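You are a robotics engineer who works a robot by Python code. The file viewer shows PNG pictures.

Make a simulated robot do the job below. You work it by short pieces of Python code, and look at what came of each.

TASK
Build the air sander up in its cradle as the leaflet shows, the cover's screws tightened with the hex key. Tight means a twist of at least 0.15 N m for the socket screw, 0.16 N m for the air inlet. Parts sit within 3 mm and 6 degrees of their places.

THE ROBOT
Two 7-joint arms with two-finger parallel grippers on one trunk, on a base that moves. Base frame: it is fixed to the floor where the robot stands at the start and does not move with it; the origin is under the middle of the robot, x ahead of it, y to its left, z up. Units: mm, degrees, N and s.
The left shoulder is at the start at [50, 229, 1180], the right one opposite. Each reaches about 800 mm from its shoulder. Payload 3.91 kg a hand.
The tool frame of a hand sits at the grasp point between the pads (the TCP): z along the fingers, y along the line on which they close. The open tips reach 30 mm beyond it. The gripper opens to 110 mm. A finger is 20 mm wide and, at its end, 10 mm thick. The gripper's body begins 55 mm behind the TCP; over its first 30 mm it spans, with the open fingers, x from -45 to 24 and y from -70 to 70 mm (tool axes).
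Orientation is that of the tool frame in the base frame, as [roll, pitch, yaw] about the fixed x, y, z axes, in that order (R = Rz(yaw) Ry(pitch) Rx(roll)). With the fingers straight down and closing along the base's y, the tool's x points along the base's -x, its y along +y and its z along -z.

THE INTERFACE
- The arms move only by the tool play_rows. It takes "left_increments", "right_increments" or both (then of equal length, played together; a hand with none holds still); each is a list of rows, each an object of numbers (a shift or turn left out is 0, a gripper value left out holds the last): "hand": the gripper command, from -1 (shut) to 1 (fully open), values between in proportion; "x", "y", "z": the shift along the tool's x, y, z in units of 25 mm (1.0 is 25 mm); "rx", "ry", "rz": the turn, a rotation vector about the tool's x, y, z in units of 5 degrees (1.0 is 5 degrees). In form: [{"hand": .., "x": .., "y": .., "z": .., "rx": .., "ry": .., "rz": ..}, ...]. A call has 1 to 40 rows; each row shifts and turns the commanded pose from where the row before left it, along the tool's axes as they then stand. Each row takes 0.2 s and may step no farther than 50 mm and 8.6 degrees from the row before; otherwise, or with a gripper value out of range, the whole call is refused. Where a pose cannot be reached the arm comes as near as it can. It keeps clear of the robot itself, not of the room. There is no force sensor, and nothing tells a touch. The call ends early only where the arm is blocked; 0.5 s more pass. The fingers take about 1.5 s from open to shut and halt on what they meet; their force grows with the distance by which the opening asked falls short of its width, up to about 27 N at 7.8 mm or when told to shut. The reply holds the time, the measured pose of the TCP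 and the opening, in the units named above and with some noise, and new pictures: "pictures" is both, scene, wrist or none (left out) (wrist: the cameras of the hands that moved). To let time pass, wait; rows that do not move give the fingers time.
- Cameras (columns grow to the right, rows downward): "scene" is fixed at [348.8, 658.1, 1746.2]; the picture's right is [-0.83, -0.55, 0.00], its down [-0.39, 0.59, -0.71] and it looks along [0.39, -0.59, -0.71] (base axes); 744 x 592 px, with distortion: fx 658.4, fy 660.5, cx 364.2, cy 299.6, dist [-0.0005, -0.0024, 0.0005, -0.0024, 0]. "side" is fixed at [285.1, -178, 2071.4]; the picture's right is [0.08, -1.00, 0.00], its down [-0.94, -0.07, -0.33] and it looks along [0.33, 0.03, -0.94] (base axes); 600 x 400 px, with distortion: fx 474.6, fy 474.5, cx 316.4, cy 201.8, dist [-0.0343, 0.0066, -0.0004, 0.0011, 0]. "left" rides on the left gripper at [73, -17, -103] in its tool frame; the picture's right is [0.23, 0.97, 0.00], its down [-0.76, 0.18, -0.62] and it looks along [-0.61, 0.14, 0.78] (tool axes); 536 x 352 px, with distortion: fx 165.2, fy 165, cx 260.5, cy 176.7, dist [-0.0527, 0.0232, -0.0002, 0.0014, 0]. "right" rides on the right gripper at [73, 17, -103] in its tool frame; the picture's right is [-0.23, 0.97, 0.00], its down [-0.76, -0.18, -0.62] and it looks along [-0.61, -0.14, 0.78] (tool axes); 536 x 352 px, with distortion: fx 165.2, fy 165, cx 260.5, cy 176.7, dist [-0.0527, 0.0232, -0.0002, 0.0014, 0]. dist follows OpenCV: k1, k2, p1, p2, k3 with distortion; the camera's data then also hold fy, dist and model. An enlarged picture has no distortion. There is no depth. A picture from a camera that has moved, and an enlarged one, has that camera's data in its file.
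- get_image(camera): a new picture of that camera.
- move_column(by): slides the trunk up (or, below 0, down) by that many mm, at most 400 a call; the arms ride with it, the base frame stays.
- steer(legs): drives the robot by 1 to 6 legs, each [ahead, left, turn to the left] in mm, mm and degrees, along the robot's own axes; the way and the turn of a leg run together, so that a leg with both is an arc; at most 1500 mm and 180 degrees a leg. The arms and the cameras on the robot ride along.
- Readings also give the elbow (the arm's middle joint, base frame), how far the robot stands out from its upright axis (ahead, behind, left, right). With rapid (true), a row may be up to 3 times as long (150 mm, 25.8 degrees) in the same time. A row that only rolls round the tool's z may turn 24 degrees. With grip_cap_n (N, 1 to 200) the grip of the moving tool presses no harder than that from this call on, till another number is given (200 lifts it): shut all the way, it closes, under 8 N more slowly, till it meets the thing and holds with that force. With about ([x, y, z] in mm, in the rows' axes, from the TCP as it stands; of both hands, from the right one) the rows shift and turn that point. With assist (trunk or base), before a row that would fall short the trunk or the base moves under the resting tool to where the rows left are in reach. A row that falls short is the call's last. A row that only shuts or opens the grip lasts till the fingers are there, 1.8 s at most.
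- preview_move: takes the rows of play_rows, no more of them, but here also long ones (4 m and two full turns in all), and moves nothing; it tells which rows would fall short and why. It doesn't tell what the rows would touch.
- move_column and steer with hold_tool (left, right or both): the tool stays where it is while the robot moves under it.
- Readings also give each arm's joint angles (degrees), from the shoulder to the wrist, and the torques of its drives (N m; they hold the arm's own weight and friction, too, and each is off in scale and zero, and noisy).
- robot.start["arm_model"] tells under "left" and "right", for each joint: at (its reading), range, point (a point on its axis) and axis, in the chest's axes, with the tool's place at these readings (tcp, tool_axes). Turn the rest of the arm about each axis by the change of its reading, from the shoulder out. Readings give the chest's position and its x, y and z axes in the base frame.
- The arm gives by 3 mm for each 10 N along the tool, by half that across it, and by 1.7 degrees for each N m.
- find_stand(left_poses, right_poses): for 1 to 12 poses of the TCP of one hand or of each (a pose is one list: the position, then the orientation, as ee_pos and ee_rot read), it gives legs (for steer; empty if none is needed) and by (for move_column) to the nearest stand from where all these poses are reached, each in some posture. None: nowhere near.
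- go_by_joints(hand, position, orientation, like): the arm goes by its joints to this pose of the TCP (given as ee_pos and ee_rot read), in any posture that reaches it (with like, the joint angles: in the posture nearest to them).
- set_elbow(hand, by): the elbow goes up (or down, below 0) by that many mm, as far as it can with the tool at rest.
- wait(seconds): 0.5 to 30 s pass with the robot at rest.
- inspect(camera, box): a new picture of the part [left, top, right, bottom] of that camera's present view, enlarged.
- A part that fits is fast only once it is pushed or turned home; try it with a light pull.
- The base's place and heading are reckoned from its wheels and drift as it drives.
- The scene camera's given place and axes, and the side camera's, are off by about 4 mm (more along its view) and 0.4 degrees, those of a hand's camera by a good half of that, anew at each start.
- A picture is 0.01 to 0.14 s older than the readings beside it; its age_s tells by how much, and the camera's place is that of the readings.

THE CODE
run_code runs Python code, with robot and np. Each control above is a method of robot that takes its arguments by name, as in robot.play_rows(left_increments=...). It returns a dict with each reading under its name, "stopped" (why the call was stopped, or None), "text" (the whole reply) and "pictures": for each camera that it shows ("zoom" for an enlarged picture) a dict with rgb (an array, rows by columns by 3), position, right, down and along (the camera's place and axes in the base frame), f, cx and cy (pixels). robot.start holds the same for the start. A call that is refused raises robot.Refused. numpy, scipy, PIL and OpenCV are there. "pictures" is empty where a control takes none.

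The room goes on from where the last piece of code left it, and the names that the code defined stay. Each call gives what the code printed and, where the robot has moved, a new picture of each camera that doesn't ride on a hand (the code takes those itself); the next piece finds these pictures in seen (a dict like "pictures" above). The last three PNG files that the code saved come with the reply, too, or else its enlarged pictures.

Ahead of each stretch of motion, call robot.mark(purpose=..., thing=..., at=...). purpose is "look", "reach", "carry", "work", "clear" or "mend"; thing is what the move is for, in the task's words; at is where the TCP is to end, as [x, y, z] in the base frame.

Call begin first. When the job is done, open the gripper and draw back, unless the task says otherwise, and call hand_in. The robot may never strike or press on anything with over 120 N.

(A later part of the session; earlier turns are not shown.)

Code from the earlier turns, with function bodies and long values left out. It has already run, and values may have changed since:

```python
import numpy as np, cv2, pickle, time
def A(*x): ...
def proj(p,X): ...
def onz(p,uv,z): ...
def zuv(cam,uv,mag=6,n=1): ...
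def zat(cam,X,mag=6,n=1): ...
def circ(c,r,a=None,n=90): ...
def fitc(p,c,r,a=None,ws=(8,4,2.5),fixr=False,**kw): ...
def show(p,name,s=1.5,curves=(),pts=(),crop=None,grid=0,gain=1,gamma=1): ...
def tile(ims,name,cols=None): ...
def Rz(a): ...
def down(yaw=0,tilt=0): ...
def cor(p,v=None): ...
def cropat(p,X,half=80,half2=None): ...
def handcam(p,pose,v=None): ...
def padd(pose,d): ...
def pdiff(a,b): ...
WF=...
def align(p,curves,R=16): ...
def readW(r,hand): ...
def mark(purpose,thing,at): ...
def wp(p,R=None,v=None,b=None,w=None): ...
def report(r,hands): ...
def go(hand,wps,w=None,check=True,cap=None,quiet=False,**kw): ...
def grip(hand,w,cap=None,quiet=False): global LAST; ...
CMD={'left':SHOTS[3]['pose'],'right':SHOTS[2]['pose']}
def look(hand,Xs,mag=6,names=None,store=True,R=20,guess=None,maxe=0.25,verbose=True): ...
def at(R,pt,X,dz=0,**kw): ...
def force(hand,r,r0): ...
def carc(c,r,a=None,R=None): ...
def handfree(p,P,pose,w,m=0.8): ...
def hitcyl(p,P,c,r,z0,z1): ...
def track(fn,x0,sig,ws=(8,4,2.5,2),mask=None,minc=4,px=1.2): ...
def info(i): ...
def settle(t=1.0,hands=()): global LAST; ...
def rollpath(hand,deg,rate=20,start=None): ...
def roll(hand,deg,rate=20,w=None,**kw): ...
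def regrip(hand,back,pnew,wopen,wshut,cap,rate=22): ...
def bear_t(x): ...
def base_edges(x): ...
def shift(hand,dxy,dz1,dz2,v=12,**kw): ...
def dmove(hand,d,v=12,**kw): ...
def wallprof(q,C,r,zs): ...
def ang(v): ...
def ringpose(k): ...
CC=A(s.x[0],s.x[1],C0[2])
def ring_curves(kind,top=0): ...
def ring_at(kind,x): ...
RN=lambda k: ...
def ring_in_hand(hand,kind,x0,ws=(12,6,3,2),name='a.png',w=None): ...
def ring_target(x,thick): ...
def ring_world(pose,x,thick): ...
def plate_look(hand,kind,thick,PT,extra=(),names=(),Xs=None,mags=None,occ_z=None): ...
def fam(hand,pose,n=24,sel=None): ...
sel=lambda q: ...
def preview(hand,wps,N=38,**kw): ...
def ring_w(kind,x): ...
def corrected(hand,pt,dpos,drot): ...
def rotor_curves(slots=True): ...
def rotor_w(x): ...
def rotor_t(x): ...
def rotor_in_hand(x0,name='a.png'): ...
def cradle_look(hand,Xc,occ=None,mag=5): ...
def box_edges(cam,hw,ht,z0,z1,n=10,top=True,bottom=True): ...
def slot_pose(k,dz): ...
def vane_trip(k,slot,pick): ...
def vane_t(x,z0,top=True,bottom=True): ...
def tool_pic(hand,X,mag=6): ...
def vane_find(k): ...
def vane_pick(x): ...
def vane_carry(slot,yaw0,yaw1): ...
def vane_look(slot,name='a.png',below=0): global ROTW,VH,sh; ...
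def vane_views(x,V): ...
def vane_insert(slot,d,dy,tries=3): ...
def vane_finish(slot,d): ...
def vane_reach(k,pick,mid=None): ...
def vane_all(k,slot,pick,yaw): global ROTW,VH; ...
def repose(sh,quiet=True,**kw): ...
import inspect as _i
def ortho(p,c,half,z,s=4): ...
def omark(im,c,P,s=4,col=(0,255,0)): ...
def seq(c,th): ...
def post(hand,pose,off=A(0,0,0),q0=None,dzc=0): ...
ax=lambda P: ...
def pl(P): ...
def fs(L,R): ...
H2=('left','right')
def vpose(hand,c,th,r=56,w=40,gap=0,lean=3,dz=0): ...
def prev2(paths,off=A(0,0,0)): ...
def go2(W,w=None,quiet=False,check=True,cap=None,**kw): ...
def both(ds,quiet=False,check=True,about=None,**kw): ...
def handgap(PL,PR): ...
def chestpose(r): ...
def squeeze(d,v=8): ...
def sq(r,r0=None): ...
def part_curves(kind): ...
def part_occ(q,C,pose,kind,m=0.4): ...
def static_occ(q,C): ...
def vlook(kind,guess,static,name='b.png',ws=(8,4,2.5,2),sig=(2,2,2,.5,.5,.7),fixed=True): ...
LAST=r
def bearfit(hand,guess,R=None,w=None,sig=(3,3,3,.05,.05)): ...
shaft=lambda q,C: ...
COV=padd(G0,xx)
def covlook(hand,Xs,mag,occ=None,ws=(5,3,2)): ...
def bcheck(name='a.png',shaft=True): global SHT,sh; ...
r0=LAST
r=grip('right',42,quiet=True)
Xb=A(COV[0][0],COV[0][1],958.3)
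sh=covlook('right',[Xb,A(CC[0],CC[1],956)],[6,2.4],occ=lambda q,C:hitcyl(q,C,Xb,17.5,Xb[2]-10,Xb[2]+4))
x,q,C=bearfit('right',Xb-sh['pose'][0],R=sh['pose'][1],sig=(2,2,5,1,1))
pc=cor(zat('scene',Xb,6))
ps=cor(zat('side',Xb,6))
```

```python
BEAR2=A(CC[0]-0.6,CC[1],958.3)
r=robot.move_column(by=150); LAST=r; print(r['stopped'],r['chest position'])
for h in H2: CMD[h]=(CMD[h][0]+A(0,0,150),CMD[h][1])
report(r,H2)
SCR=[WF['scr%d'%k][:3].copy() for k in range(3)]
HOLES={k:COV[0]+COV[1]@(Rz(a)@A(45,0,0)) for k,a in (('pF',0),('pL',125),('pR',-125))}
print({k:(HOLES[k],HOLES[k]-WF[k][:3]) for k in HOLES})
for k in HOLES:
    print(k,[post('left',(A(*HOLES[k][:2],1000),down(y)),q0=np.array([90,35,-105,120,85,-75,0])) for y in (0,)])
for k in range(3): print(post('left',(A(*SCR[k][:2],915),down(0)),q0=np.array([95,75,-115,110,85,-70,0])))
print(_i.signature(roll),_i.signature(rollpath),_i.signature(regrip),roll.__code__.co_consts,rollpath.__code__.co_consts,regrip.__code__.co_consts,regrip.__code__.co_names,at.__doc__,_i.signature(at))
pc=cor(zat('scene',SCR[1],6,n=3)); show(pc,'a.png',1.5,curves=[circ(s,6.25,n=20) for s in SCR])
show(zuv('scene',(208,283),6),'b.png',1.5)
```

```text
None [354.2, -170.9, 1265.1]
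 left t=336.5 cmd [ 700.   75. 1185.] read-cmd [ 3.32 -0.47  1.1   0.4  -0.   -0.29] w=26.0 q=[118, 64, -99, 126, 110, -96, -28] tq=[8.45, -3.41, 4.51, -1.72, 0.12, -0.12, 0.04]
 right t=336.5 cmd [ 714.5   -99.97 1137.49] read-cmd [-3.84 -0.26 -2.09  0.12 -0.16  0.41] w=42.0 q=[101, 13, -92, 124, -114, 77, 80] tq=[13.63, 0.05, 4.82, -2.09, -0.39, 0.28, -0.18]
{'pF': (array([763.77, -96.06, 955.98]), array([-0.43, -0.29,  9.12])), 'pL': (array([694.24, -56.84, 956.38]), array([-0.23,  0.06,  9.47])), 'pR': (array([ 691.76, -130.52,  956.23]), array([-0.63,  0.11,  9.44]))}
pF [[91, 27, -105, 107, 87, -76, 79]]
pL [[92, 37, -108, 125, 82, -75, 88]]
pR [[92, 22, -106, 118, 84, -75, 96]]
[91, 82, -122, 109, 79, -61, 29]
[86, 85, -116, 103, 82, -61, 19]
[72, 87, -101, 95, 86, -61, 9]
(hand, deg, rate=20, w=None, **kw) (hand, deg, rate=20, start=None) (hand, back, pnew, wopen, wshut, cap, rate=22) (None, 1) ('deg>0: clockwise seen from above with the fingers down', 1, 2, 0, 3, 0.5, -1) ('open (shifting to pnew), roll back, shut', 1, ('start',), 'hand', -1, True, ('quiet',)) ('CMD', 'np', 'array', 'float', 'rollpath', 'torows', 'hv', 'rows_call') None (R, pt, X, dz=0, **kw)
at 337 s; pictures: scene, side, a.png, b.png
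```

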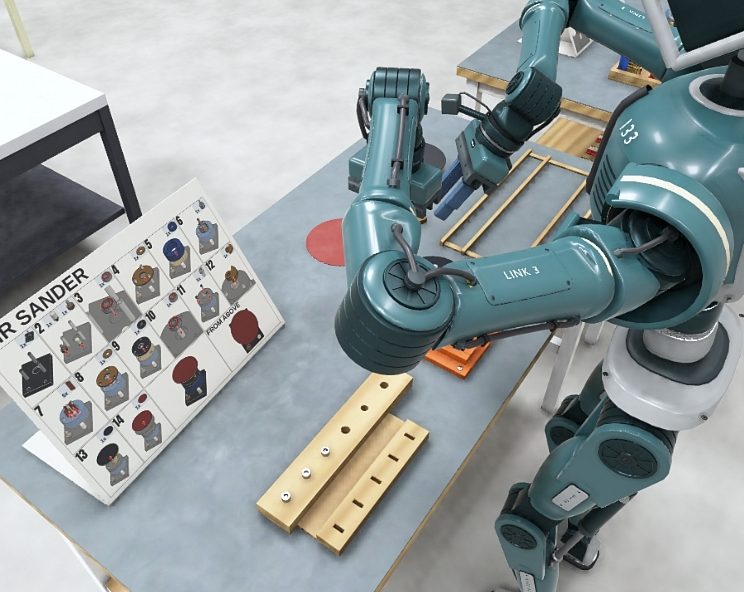

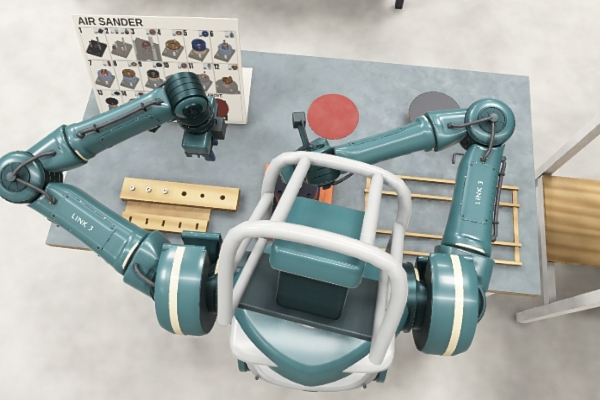

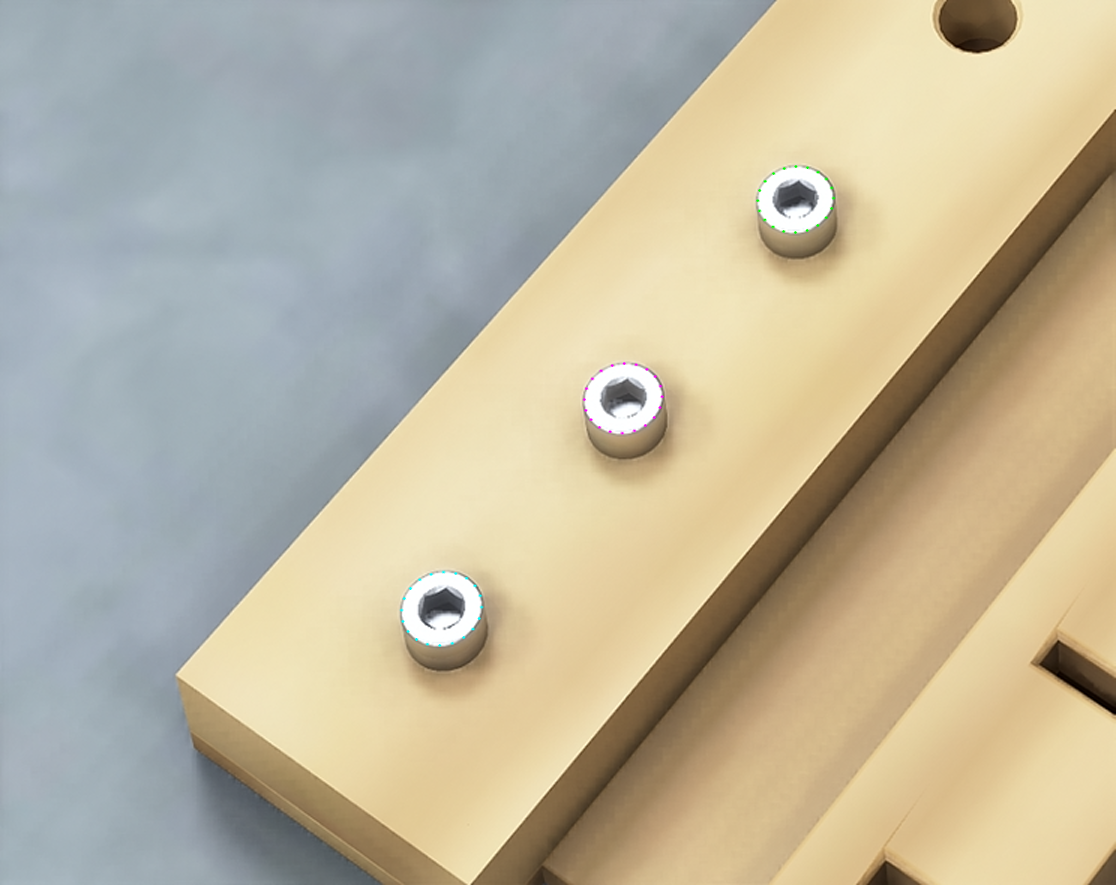

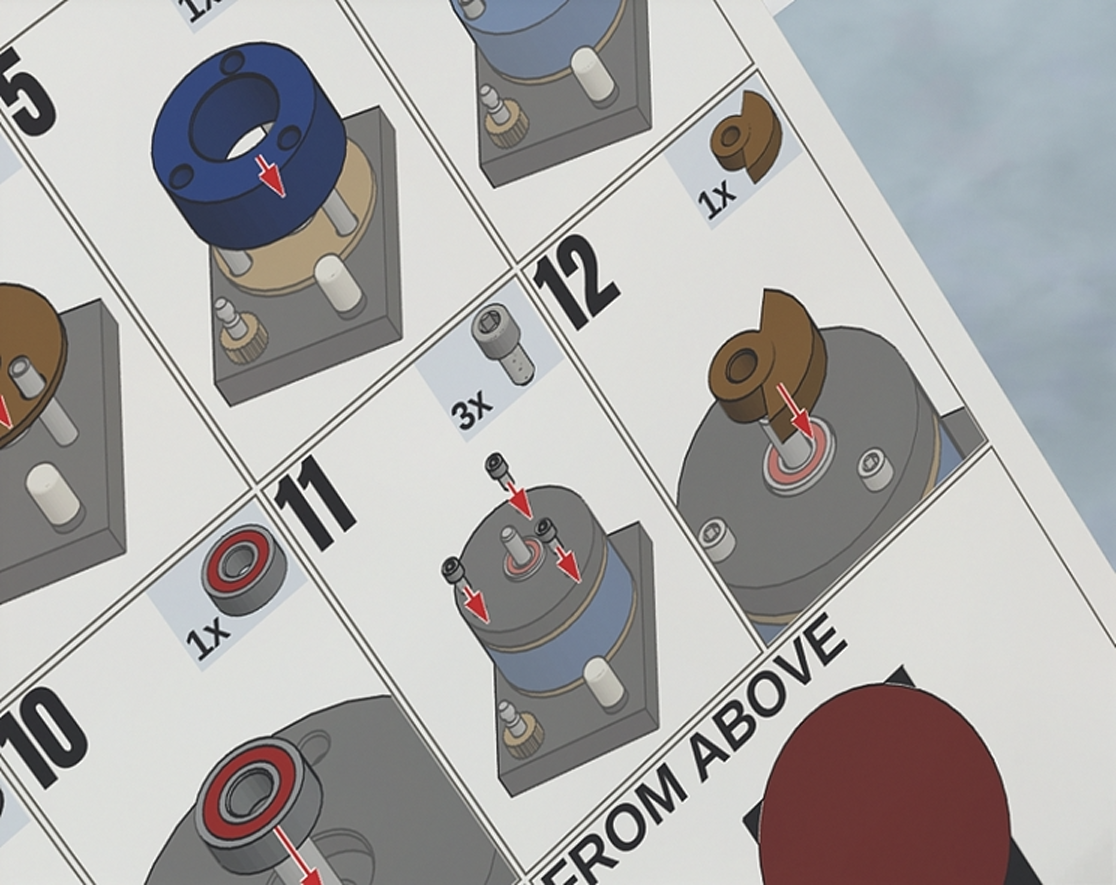

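```python
HT=A(0,0,23.5)   # screw head's top centre in the tool
Rv=down(0); k=0
mark('reach','socket screw',SCR[k]-Rv@HT)
W={'left':[at(Rv,HT,SCR[k],90,b=45,w=26),at(Rv,HT,SCR[k],26,v=70,b=4),at(Rv,HT,SCR[k],8,v=22)],'right':[wp(A(720,-345,1060),down(-178),w=26)]}
t=prev2({'left':[(w['p'],w['R']) for w in W['left']]+[(SCR[k]+A(0,0,130),Rv),(A(764,-96,1030),down(84)),(A(764,-96,985),down(84))]}); print(t)
if 'every' in t:
    r=go2(W,v=170,acc=200,quiet=True); r=settle(0.5,H2)
    sh=look('left',[SCR[k],SCR[k]],mag=[6,2],names=[],store=False,verbose=False)
    tile([show(sh['q'][0],None,5,crop=cropat(sh['q'][0],SCR[k],90,60),curves=[circ(SCR[k],6.25,n=24)],grid=10),show(sh['q'][1],None,1.6)],'a.png')
```

```text
every row is in reach
 left t=342.0 cmd [699.03 256.24 922.78] read-cmd [ 5.2   2.4   3.62  0.1   0.2  -0.39] w=26.0 q=[87, 83, -116, 109, 79, -63, 28] tq=[6.14, 0.61, 4.53, 1.1, 0.08, -0.02, 0.06]
 right t=342.0 cmd [ 720. -345. 1060.] read-cmd [-1.22  0.4  -1.3  -0.09 -0.2   0.41] w=26.1 q=[92, 51, -97, 126, -92, 85, 72] tq=[12.47, -2.53, 4.17, -0.97, 0.08, 0.32, -0.16]
at 342 s; pictures: scene, side, a.png
```

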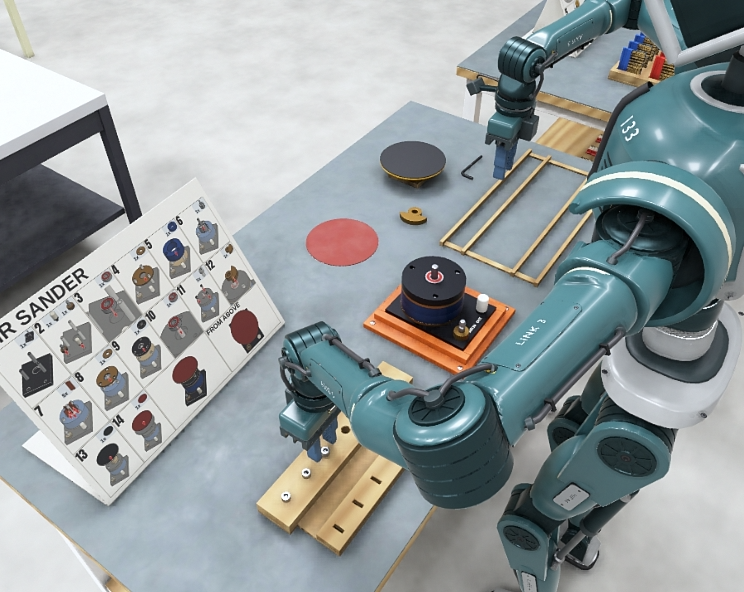

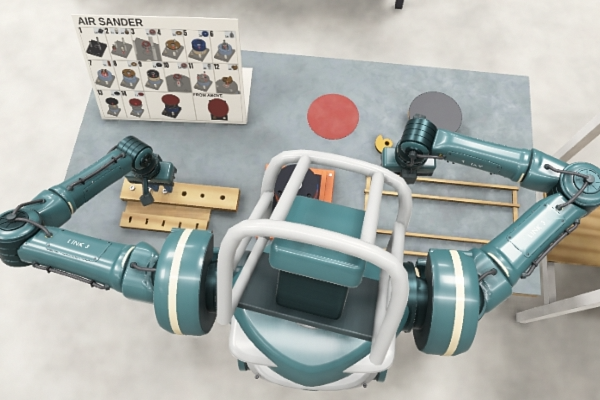

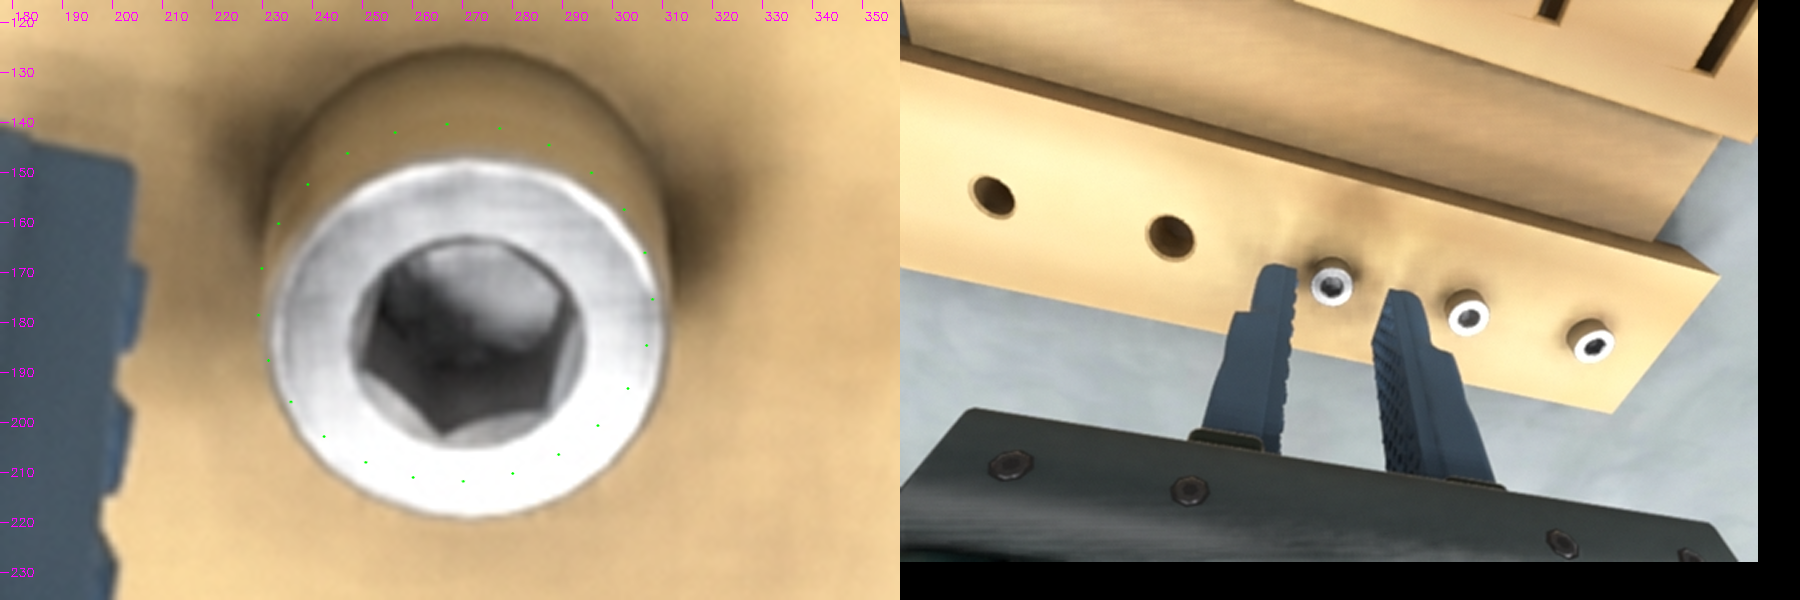

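```python
def headc(c,R=None): return np.vstack([carc(c,r,np.arange(0,360,9.),R) for r in (6.22,3.66)])
def scr_find(k,left=(0,1,2),name=None):
    sh=look('left',[SCR[j] for j in left],mag=6,names=[],store=False,verbose=False); p0=sh['pose']; w=LAST['left_width']
    d=align(handcam(sh['ps'][left.index(k)],p0),[circ(SCR[k],6.22,n=40),circ(SCR[k],3.66,n=40)],22)
    q=handcam(sh['ps'][left.index(k)],p0); c=onz(q,proj(q,SCR[k])[0]+d,SCR[k][2]); p0=(p0[0]-(c-SCR[k]),p0[1])
    Cs=[headc(SCR[j]) for j in left]
    x,i=track(lambda x:[(handcam(p,padd(p0,x)),C[handfree(handcam(p,p0),C,p0,w)]) for p,C in zip(sh['ps'],Cs)],np.zeros(6),[2,2,1.2,.1,.1,.1],(5,3,2))
    P=padd(p0,x); print(' screws',info(i),'seen-read',pdiff(P,sh['pose'])[:3],'seen-cmd',pdiff(P,CMD['left']),'head in tool',P[1].T@(SCR[k]-P[0]))
    sh['pose']=P; sh['q']=[handcam(p,P) for p in sh['ps']]
    if name: tile([show(q,None,3,crop=cropat(q,SCR[j],80,70),curves=[headc(SCR[j])[:,:3]]) for q,j in zip(sh['q'],left)],name)
    return sh
sh=scr_find(0,name='a.png')
for q,c in zip(sh['q'],SCR): print([np.round(fitc(q,c,r0_,ws=(3,2))[1],2) for r0_ in (6.22,3.66)])
```

```text
screws {'n': 224, 'good': 207, 'med': 0.36, 'sd': array([0.11, 0.05, 0.17, 0.08, 0.1 , 0.05])} seen-read [-0.89 -0.62 -0.36] seen-cmd [ 4.12  2.2   3.06  0.08  0.24 -0.28] head in tool [ 3.97 -2.27 34.57]
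[np.float64(6.25), np.float64(3.75)]
[np.float64(6.23), np.float64(3.69)]
[np.float64(6.26), np.float64(3.63)]
at 342 s; pictures: a.png
```

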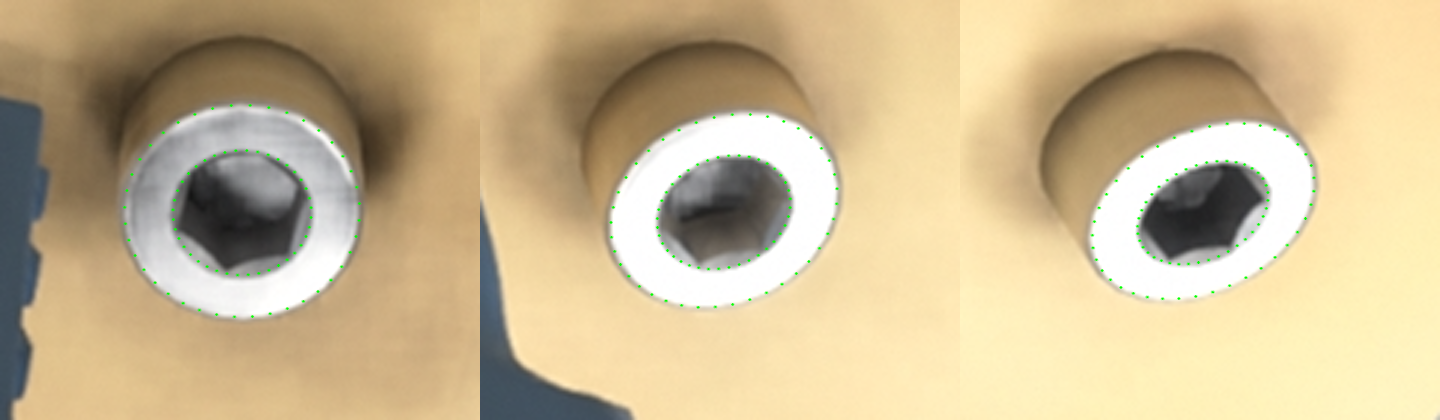

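```python
def scr_to(k,sh,gain=0.9):
    P=sh['pose']; d=SCR[k]-(P[0]+P[1]@HT)
    r=shift('left',d[:2]*gain,max(0.3,min(3,-d[2]/3)),-d[2],v=12,quiet=True); return settle(0.5)
scr_to(0,sh); sh=scr_find(0,name='a.png')
```

```text
screws {'n': 225, 'good': 209, 'med': 0.43, 'sd': array([0.11, 0.05, 0.17, 0.08, 0.1 , 0.05])} seen-read [ 0.13  0.82 -0.11] seen-cmd [ 3.77  0.54  2.2   0.06  0.25 -0.26] head in tool [ 0.06  1.44 22.64]
at 344 s; pictures: scene, side, a.png
```

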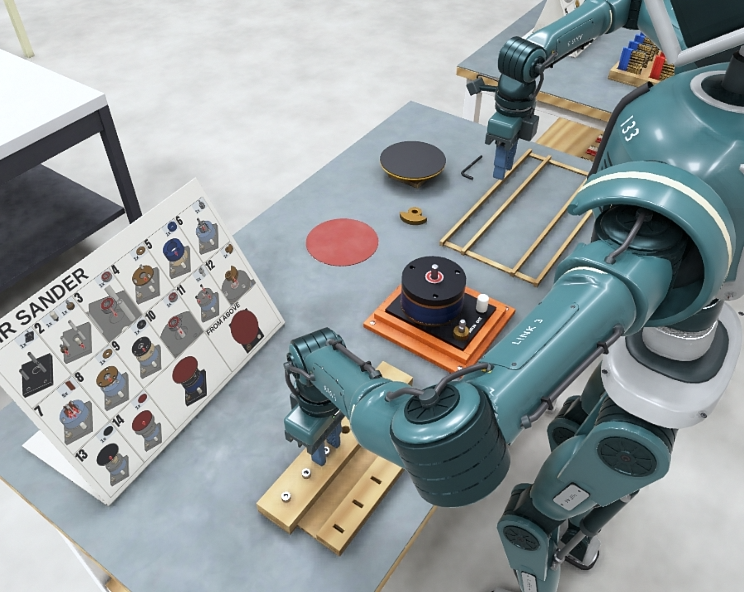

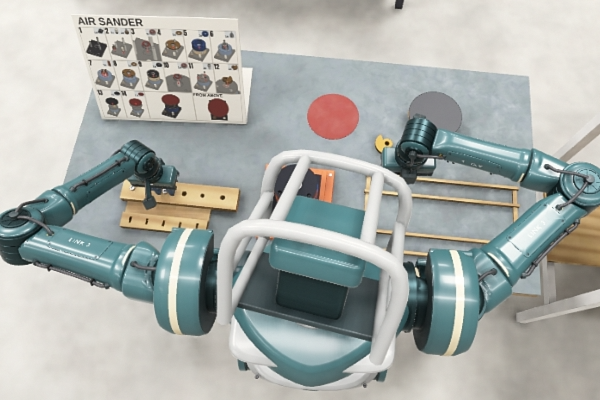

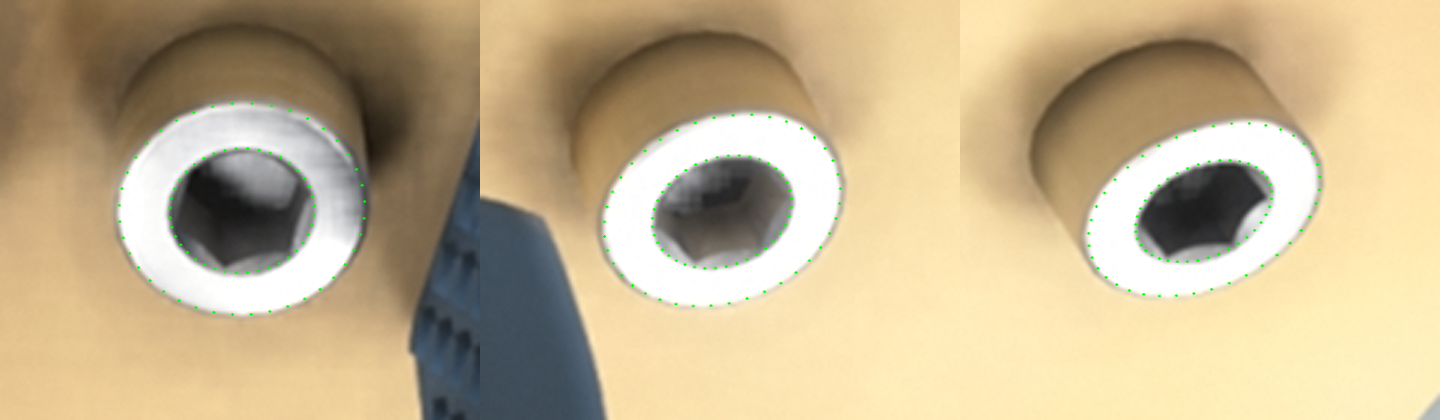

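```python
CMD['left']=(CMD['left'][0]+A(3.0,0.5,1.8),CMD['left'][1])
r=grip('left',0,cap=200)
HS=A(0.06,0,22.64)
YAW={'pF':84,'pL':75,'pR':67}
def scr_carry(hole,L=22,gap=6):
    X=HOLES[hole]*0.5+A(*WF[hole][:2],HOLES[hole][2])*0.5; Rs=down(YAW[hole]); tip=HS+A(0,0,8+L); p,R=CMD['left']
    mark('carry','socket screw',X+A(0,0,36))
    W=[wp(p+A(0,0,28),R,v=45,b=6),wp(p+A(0,-10,135),R,b=70),at(Rs,tip,X,52,b=22),at(Rs,tip,X,gap+12,v=60,b=3),at(Rs,tip,X,gap,v=20)]
    go('left',W,v=170,acc=200,quiet=True); return settle(0.6,['left']),X
r,XH=scr_carry('pF')
sh=covlook('left',[XH+A(0,0,12),A(CC[0],CC[1],956)],[6,2.4]); print(info(sh['info']),pdiff(sh['pose'],CMD['left']))
shr=covlook('right',[XH+A(0,0,12),A(CC[0],CC[1],956)],[6,4]); print(info(shr['info']))
P=sh['pose']; axis=np.array([P[0]+P[1]@(HS+A(0,0,z)) for z in range(0,31,2)])
tile([show(sh['q'][0],None,1.6,curves=[axis,sh['C'][0][:,:3]],gamma=.7),show(shr['q'][0],None,1.6,curves=[axis,shr['C'][0][:,:3]],gamma=.7)],'a.png')
```

```text
left t=344.8 cmd [698.41 254.73 913.52] read-cmd [ 0.14 -0.12  1.08  0.1   0.2  -0.29] w=11.6 q=[85, 83, -117, 109, 78, -61, 29] tq=[6.03, 0.26, 4.3, 1.46, 0.11, 0.02, 0.11]
 left t=350.9 cmd [ 763.99  -95.86 1014.62] read-cmd [-0.64 -1.39 -0.32  0.18 -0.22 -0.49] w=11.6 q=[91, 28, -104, 107, 87, -78, 164] tq=[12.46, 0.06, 5.11, 0.44, 0.06, 0.02, 0.09]
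{'n': 282, 'good': 229, 'med': 0.46, 'sd': array([0.1 , 0.13, 0.19, 0.09, 0.09, 0.08])} [-0.5  -1.33 -0.39  0.2  -0.12 -0.38]
{'n': 387, 'good': 363, 'med': 0.31, 'sd': array([0.35, 0.17, 0.36, 0.06, 0.06, 0.07])}
at 351 s; pictures: scene, side, a.png
```

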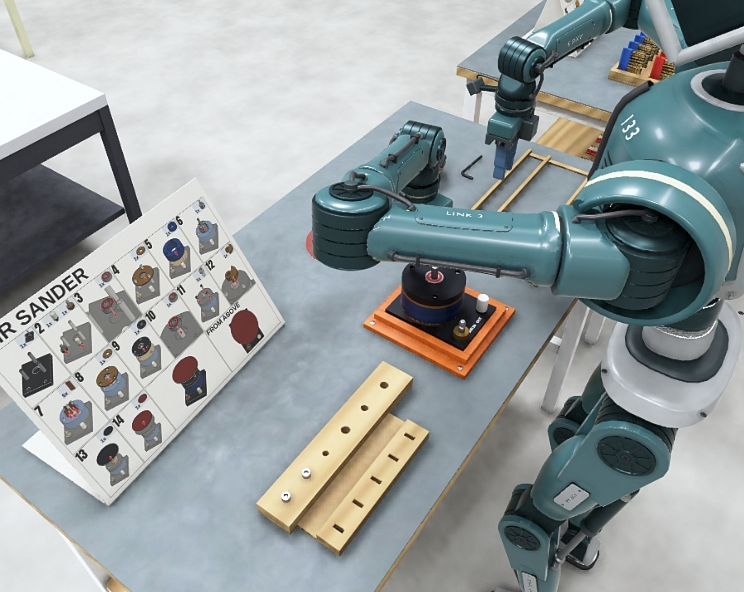

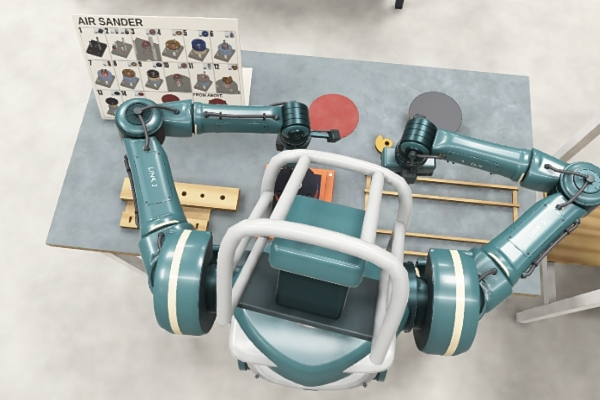

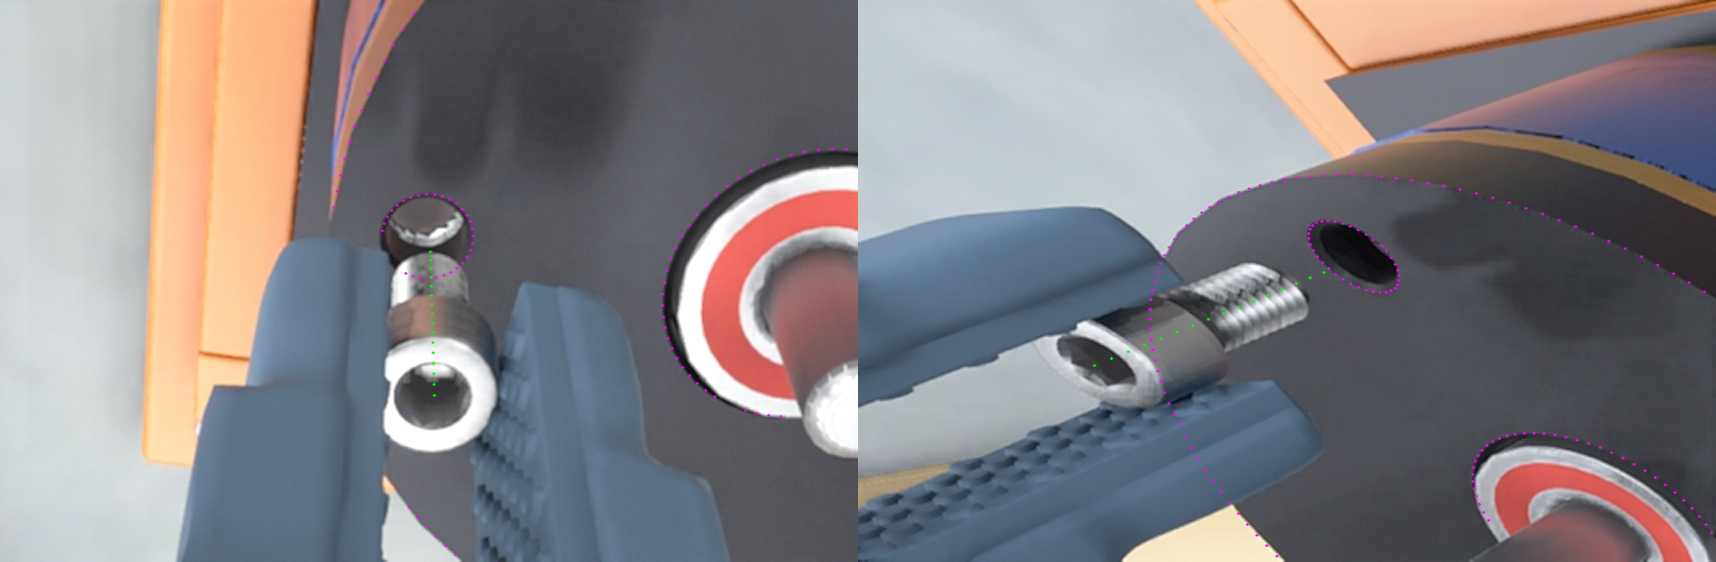

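```python
LS=16
def scr_look(hole,name='a.png',held=True,zg=None,right=True):
    """head's top centre in the world, from the left camera (and the right one)"""
    global sh,shr,HS
    X=HOLES[hole]; P=readW(LAST,'left'); w=LAST['left_width']
    Xg=P[0]+P[1]@HS if held else A(X[0],X[1],zg)
    occ=lambda q,C:hitcyl(q,C,Xg,7.5,Xg[2]-24,Xg[2]+1)|hitcyl(q,C,BEAR2,16.5,956,958.6)|np.any([hitcyl(q,C,HOLES[k],7.5,956,966) for k in DONE],0)
    sh=covlook('left',[Xg-A(0,0,6),A(CC[0],CC[1],956)],[6,2.4],occ=occ); P=sh['pose']
    items=[(sh['q'][0],P)]
    if right:
        shr=covlook('right',[Xg-A(0,0,6),A(CC[0],CC[1],956)],[6,4],occ=lambda q,C:occ(q,C)|~handfree(q,C,P,w,1.5)); items.append((shr['q'][0],P))
    if held: Xg=P[0]+P[1]@HS
    x,i=track(lambda x:[(q,headc(x)) for q,_ in items],Xg,[.5,.5,.6] if held else [.3,.3,1.5],(6,3,2),mask=lambda q,C:handfree(q,C,P,w,0))
    t=P[1].T@(x-P[0])
    if held: HS=t
    print(' head - hole',x-X,'| under head %.2f | in tool'%(x[2]-8-X[2]),t,{k:v for k,v in info(i).items() if k!='good'},'tq7',LAST['left_joint torques'][6])
    if name: tile([show(q,None,3,crop=cropat(q,x-A(0,0,7),130,100),curves=[headc(x)[:,:3],circ(X,5.15,n=24)],gamma=.7) for q,_ in items],name)
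    return x-X,P
DONE=[]
def tipoff(d,P): return d+P[1]@A(0,0,8+LS)
d,P=scr_look('pF',name=None); e=tipoff(d,P); aim=(WF['pF'][:2]-HOLES['pF'][:2])/2; print('tip',e,aim)
r=shift('left',-(e[:2]-aim)*0.8,4,e[2]-2.2,v=14,quiet=True); r=settle(0.5)
d,P=scr_look('pF'); e=tipoff(d,P); print('tip',e)
```

```text
head - hole [-0.12 -0.82 34.97] | under head 26.97 | in tool [-0.28 -0.15 23.02] {'n': 129, 'med': 0.53, 'sd': array([0.04, 0.09, 0.09])} tq7 0.09
tip [-0.07 -0.74 10.97] [0.22 0.14]
 head - hole [ 0.47  0.37 26.21] | under head 18.21 | in tool [-0.43 -0.11 23.32] {'n': 129, 'med': 0.6, 'sd': array([0.04, 0.1 , 0.1 ])} tq7 0.07
tip [0.5  0.46 2.21]
at 352 s; pictures: scene, side, a.png
```

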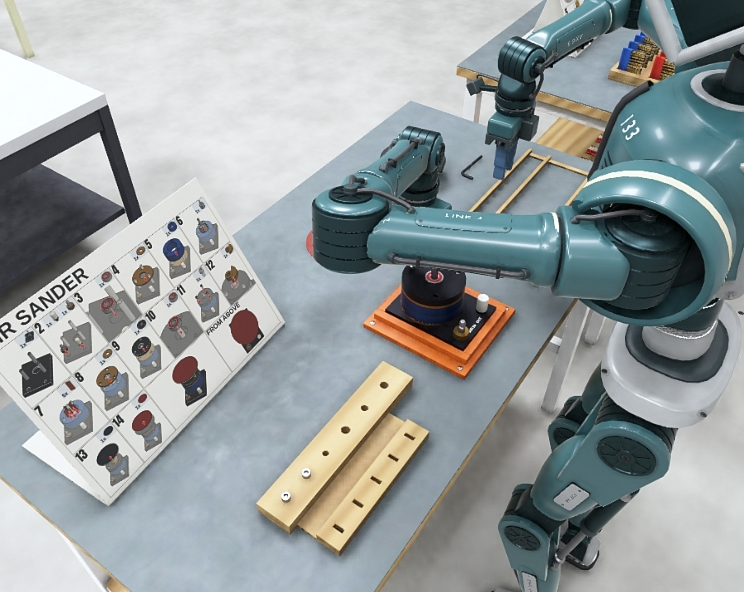

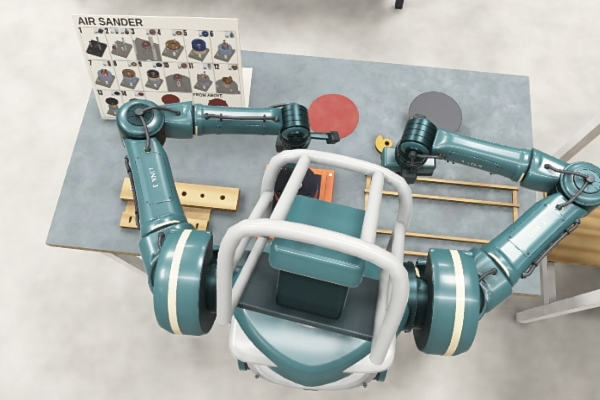

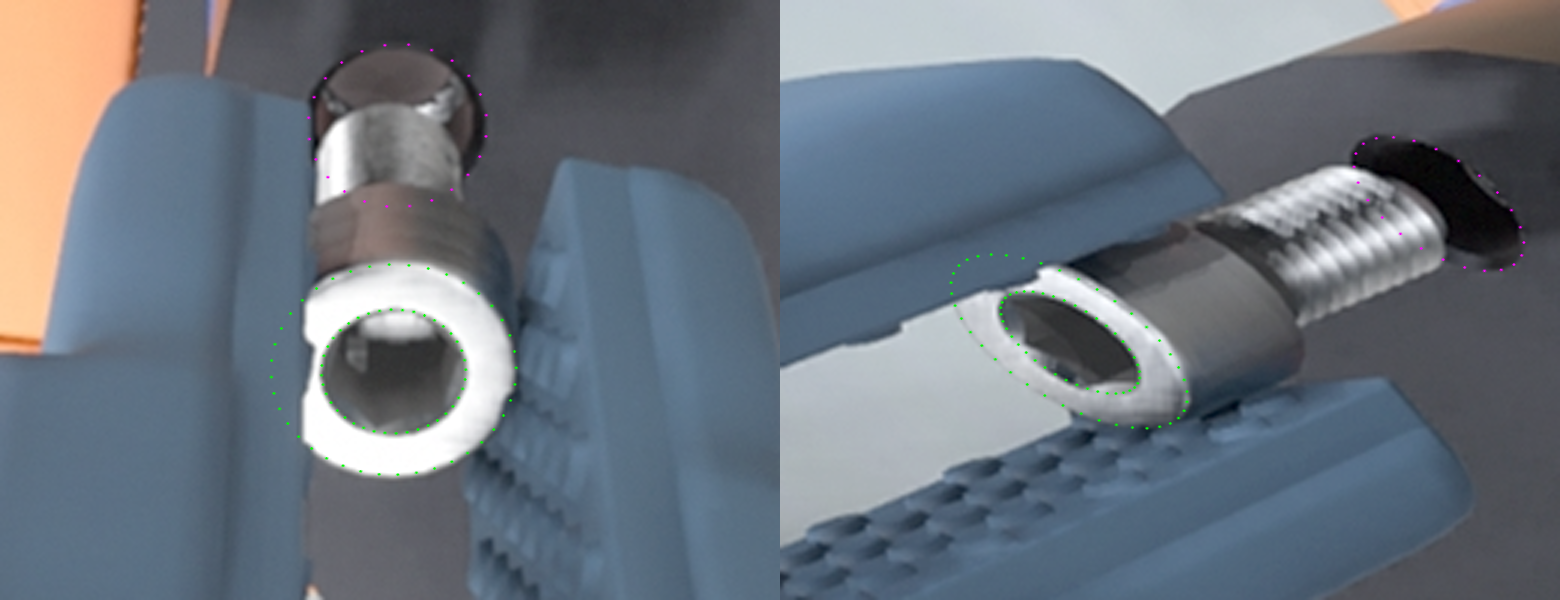

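```python
r0=LAST
r=dmove('left',(-0.1,-0.1,-12.0),v=12,quiet=True); r=settle(0.5); print('F',force('left',r,r0)); d,P=scr_look('pF',name=None)
F=force('left',r,r0)
if F[2]<1.5:
    r=dmove('left',(0,0,-1.8),v=5,quiet=True); r=settle(0.5); print('F',force('left',r,r0)); d,P=scr_look('pF')
```

```text
F [-0.01 -0.74  0.34]
 head - hole [ 0.31  0.27 13.4 ] | under head 5.40 | in tool [ 0.48 -0.06 23.58] {'n': 120, 'med': 0.63, 'sd': array([0.04, 0.12, 0.13])} tq7 0.06
F [ 1.59 -2.51  2.75]
 head - hole [ 0.47 -0.26 12.64] | under head 4.64 | in tool [ 0.78 -0.1  23.46] {'n': 135, 'med': 0.39, 'sd': array([0.04, 0.1 , 0.1 ])} tq7 0.07
at 356 s; pictures: scene, side, a.png
```

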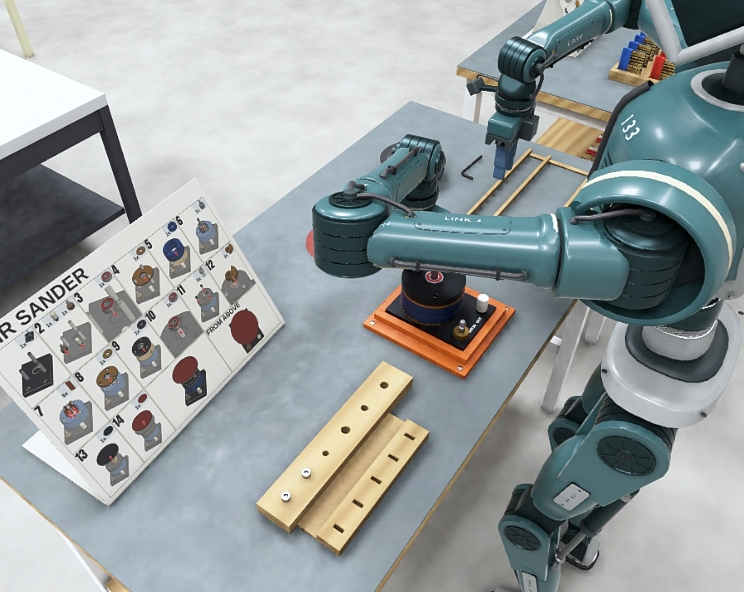

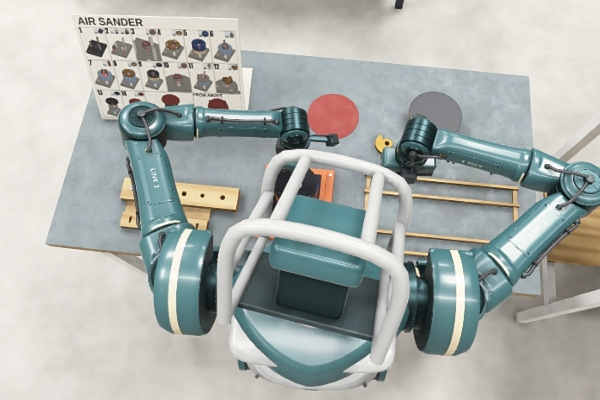

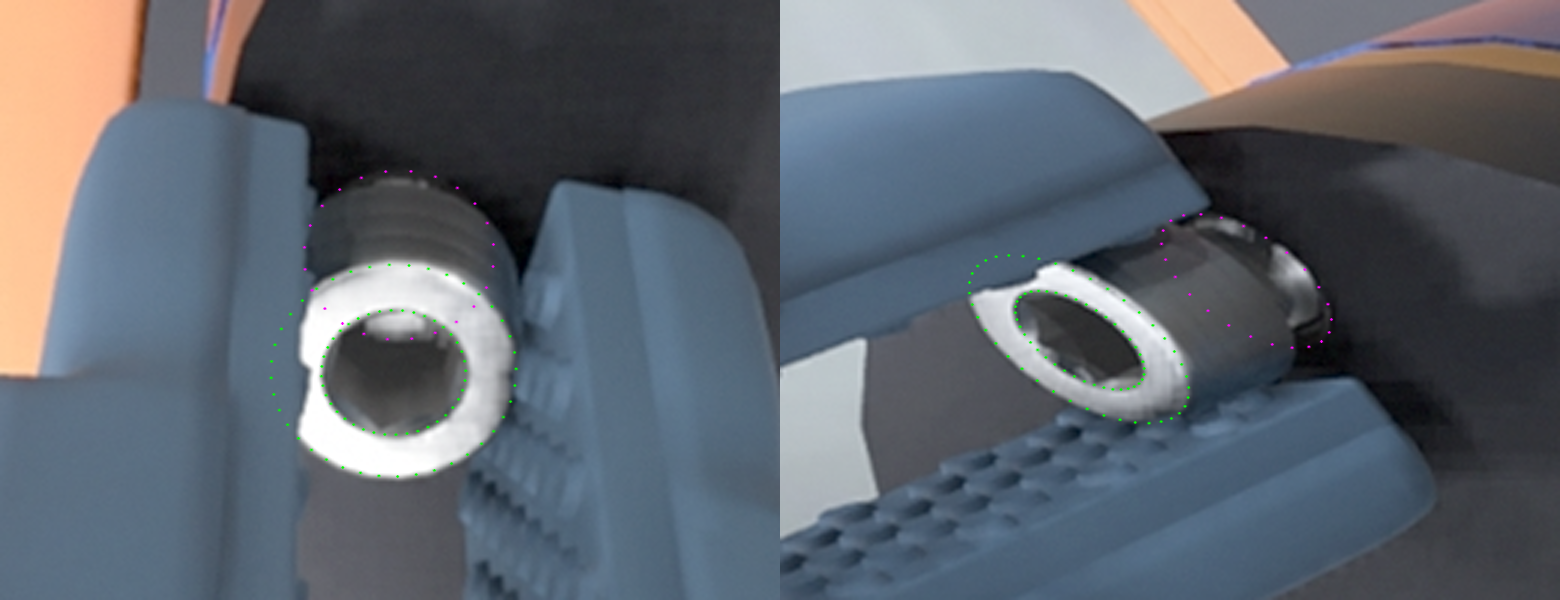

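```python
mark('work','socket screw',CMD['left'][0])
r=roll('left',328,rate=20); r=settle(0.5,['left']); print('F',force('left',r,r0)); d,P=scr_look('pF')
```

```text
left t=359.6 cmd [764.12 -95.25 992.05] read-cmd [ 0.43 -0.99 -2.05  0.22 -0.   -0.49] w=11.6 q=[92, 26, -110, 106, 86, -71, -164] tq=[12.7, -0.42, 5.66, 1.7, 0.44, 0.06, 0.06]
 left t=360.1 cmd [764.12 -95.25 992.05] read-cmd [ 0.43 -0.99 -2.05  0.27 -0.09 -0.49] w=11.6 q=[92, 26, -110, 106, 86, -71, -164] tq=[12.58, -1.0, 5.65, 1.46, 0.49, 0.1, 0.07]
F [ 2.23  0.91 -1.46]
 head - hole [ 0.46 -0.15 11.5 ] | under head 3.50 | in tool [ 0.47 -0.09 23.66] {'n': 122, 'med': 0.55, 'sd': array([0.05, 0.08, 0.09])} tq7 0.07
at 360 s; pictures: scene, side, a.png
```

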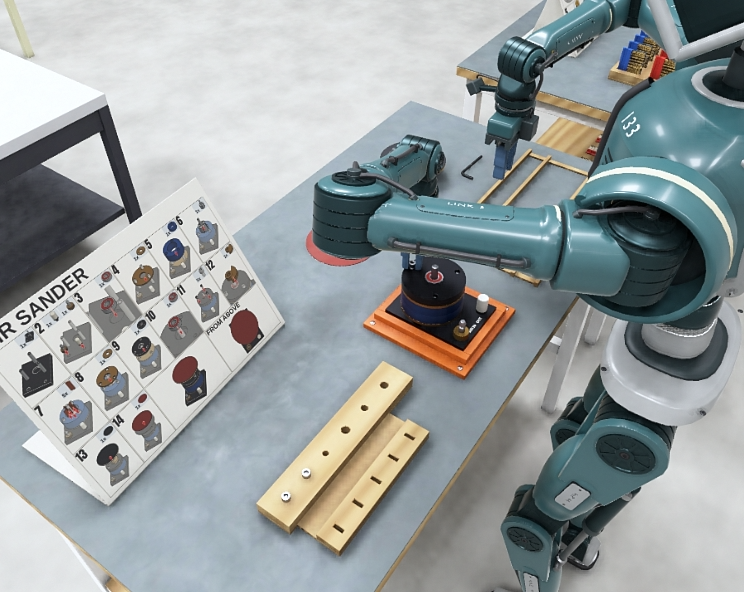

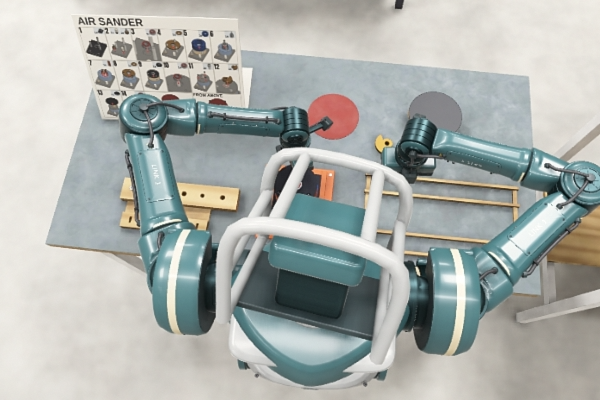

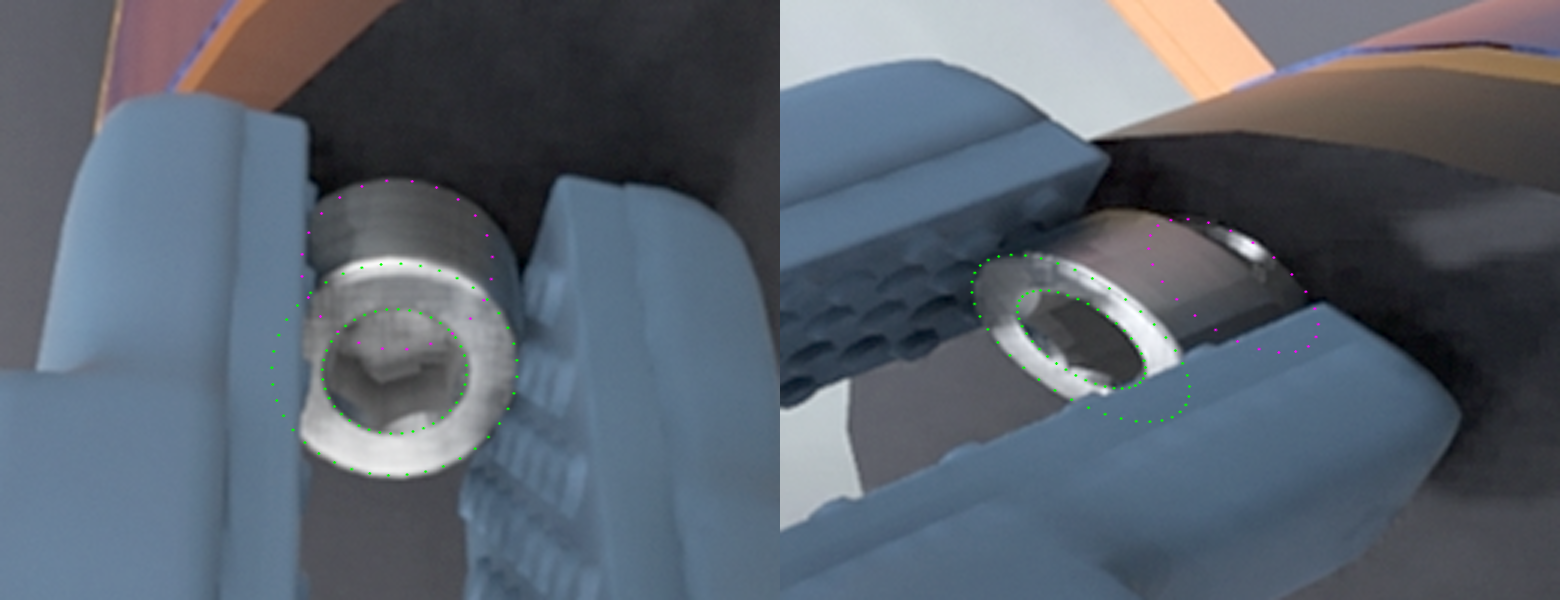

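```python
def spin(hole,first_gap,leave=0.72):
    """run the screw down by the fingers, short of its seat"""
    todo=(first_gap-leave)/1.25*360; n=0
    while todo>25:
        a=min(328,todo)
        regrip('left',328,CMD['left'][0]+A(0,0,-1.0),19,6,12); roll('left',a,rate=21,quiet=True); todo-=a; n+=1
        if 0<todo<328+25:
            settle(0.5); d,P=scr_look(hole,name=None); todo=(d[2]-8-leave)/1.25*360
    r=settle(0.5,['left']); return scr_look(hole)
d,P=spin('pF',d[2]-8)
```

```text
head - hole [ 0.37 -0.14  9.26] | under head 1.26 | in tool [-0.4  -0.13 22.95] {'n': 112, 'med': 0.38, 'sd': array([0.05, 0.07, 0.1 ])} tq7 0.04
 left t=386.6 cmd [764.12 -95.25 989.05] read-cmd [ 0.23 -1.39 -1.15  0.19 -0.26 -0.27] w=12.5 q=[88, 27, -106, 106, 84, -74, 8] tq=[11.52, -0.66, 4.52, 1.88, 0.67, -0.24, 0.04]
 head - hole [ 0.42 -0.38  8.98] | under head 0.98 | in tool [ 0.54 -0.07 23.4 ] {'n': 127, 'med': 0.42, 'sd': array([0.04, 0.04, 0.04])} tq7 0.04
at 387 s; pictures: scene, side, a.png
```

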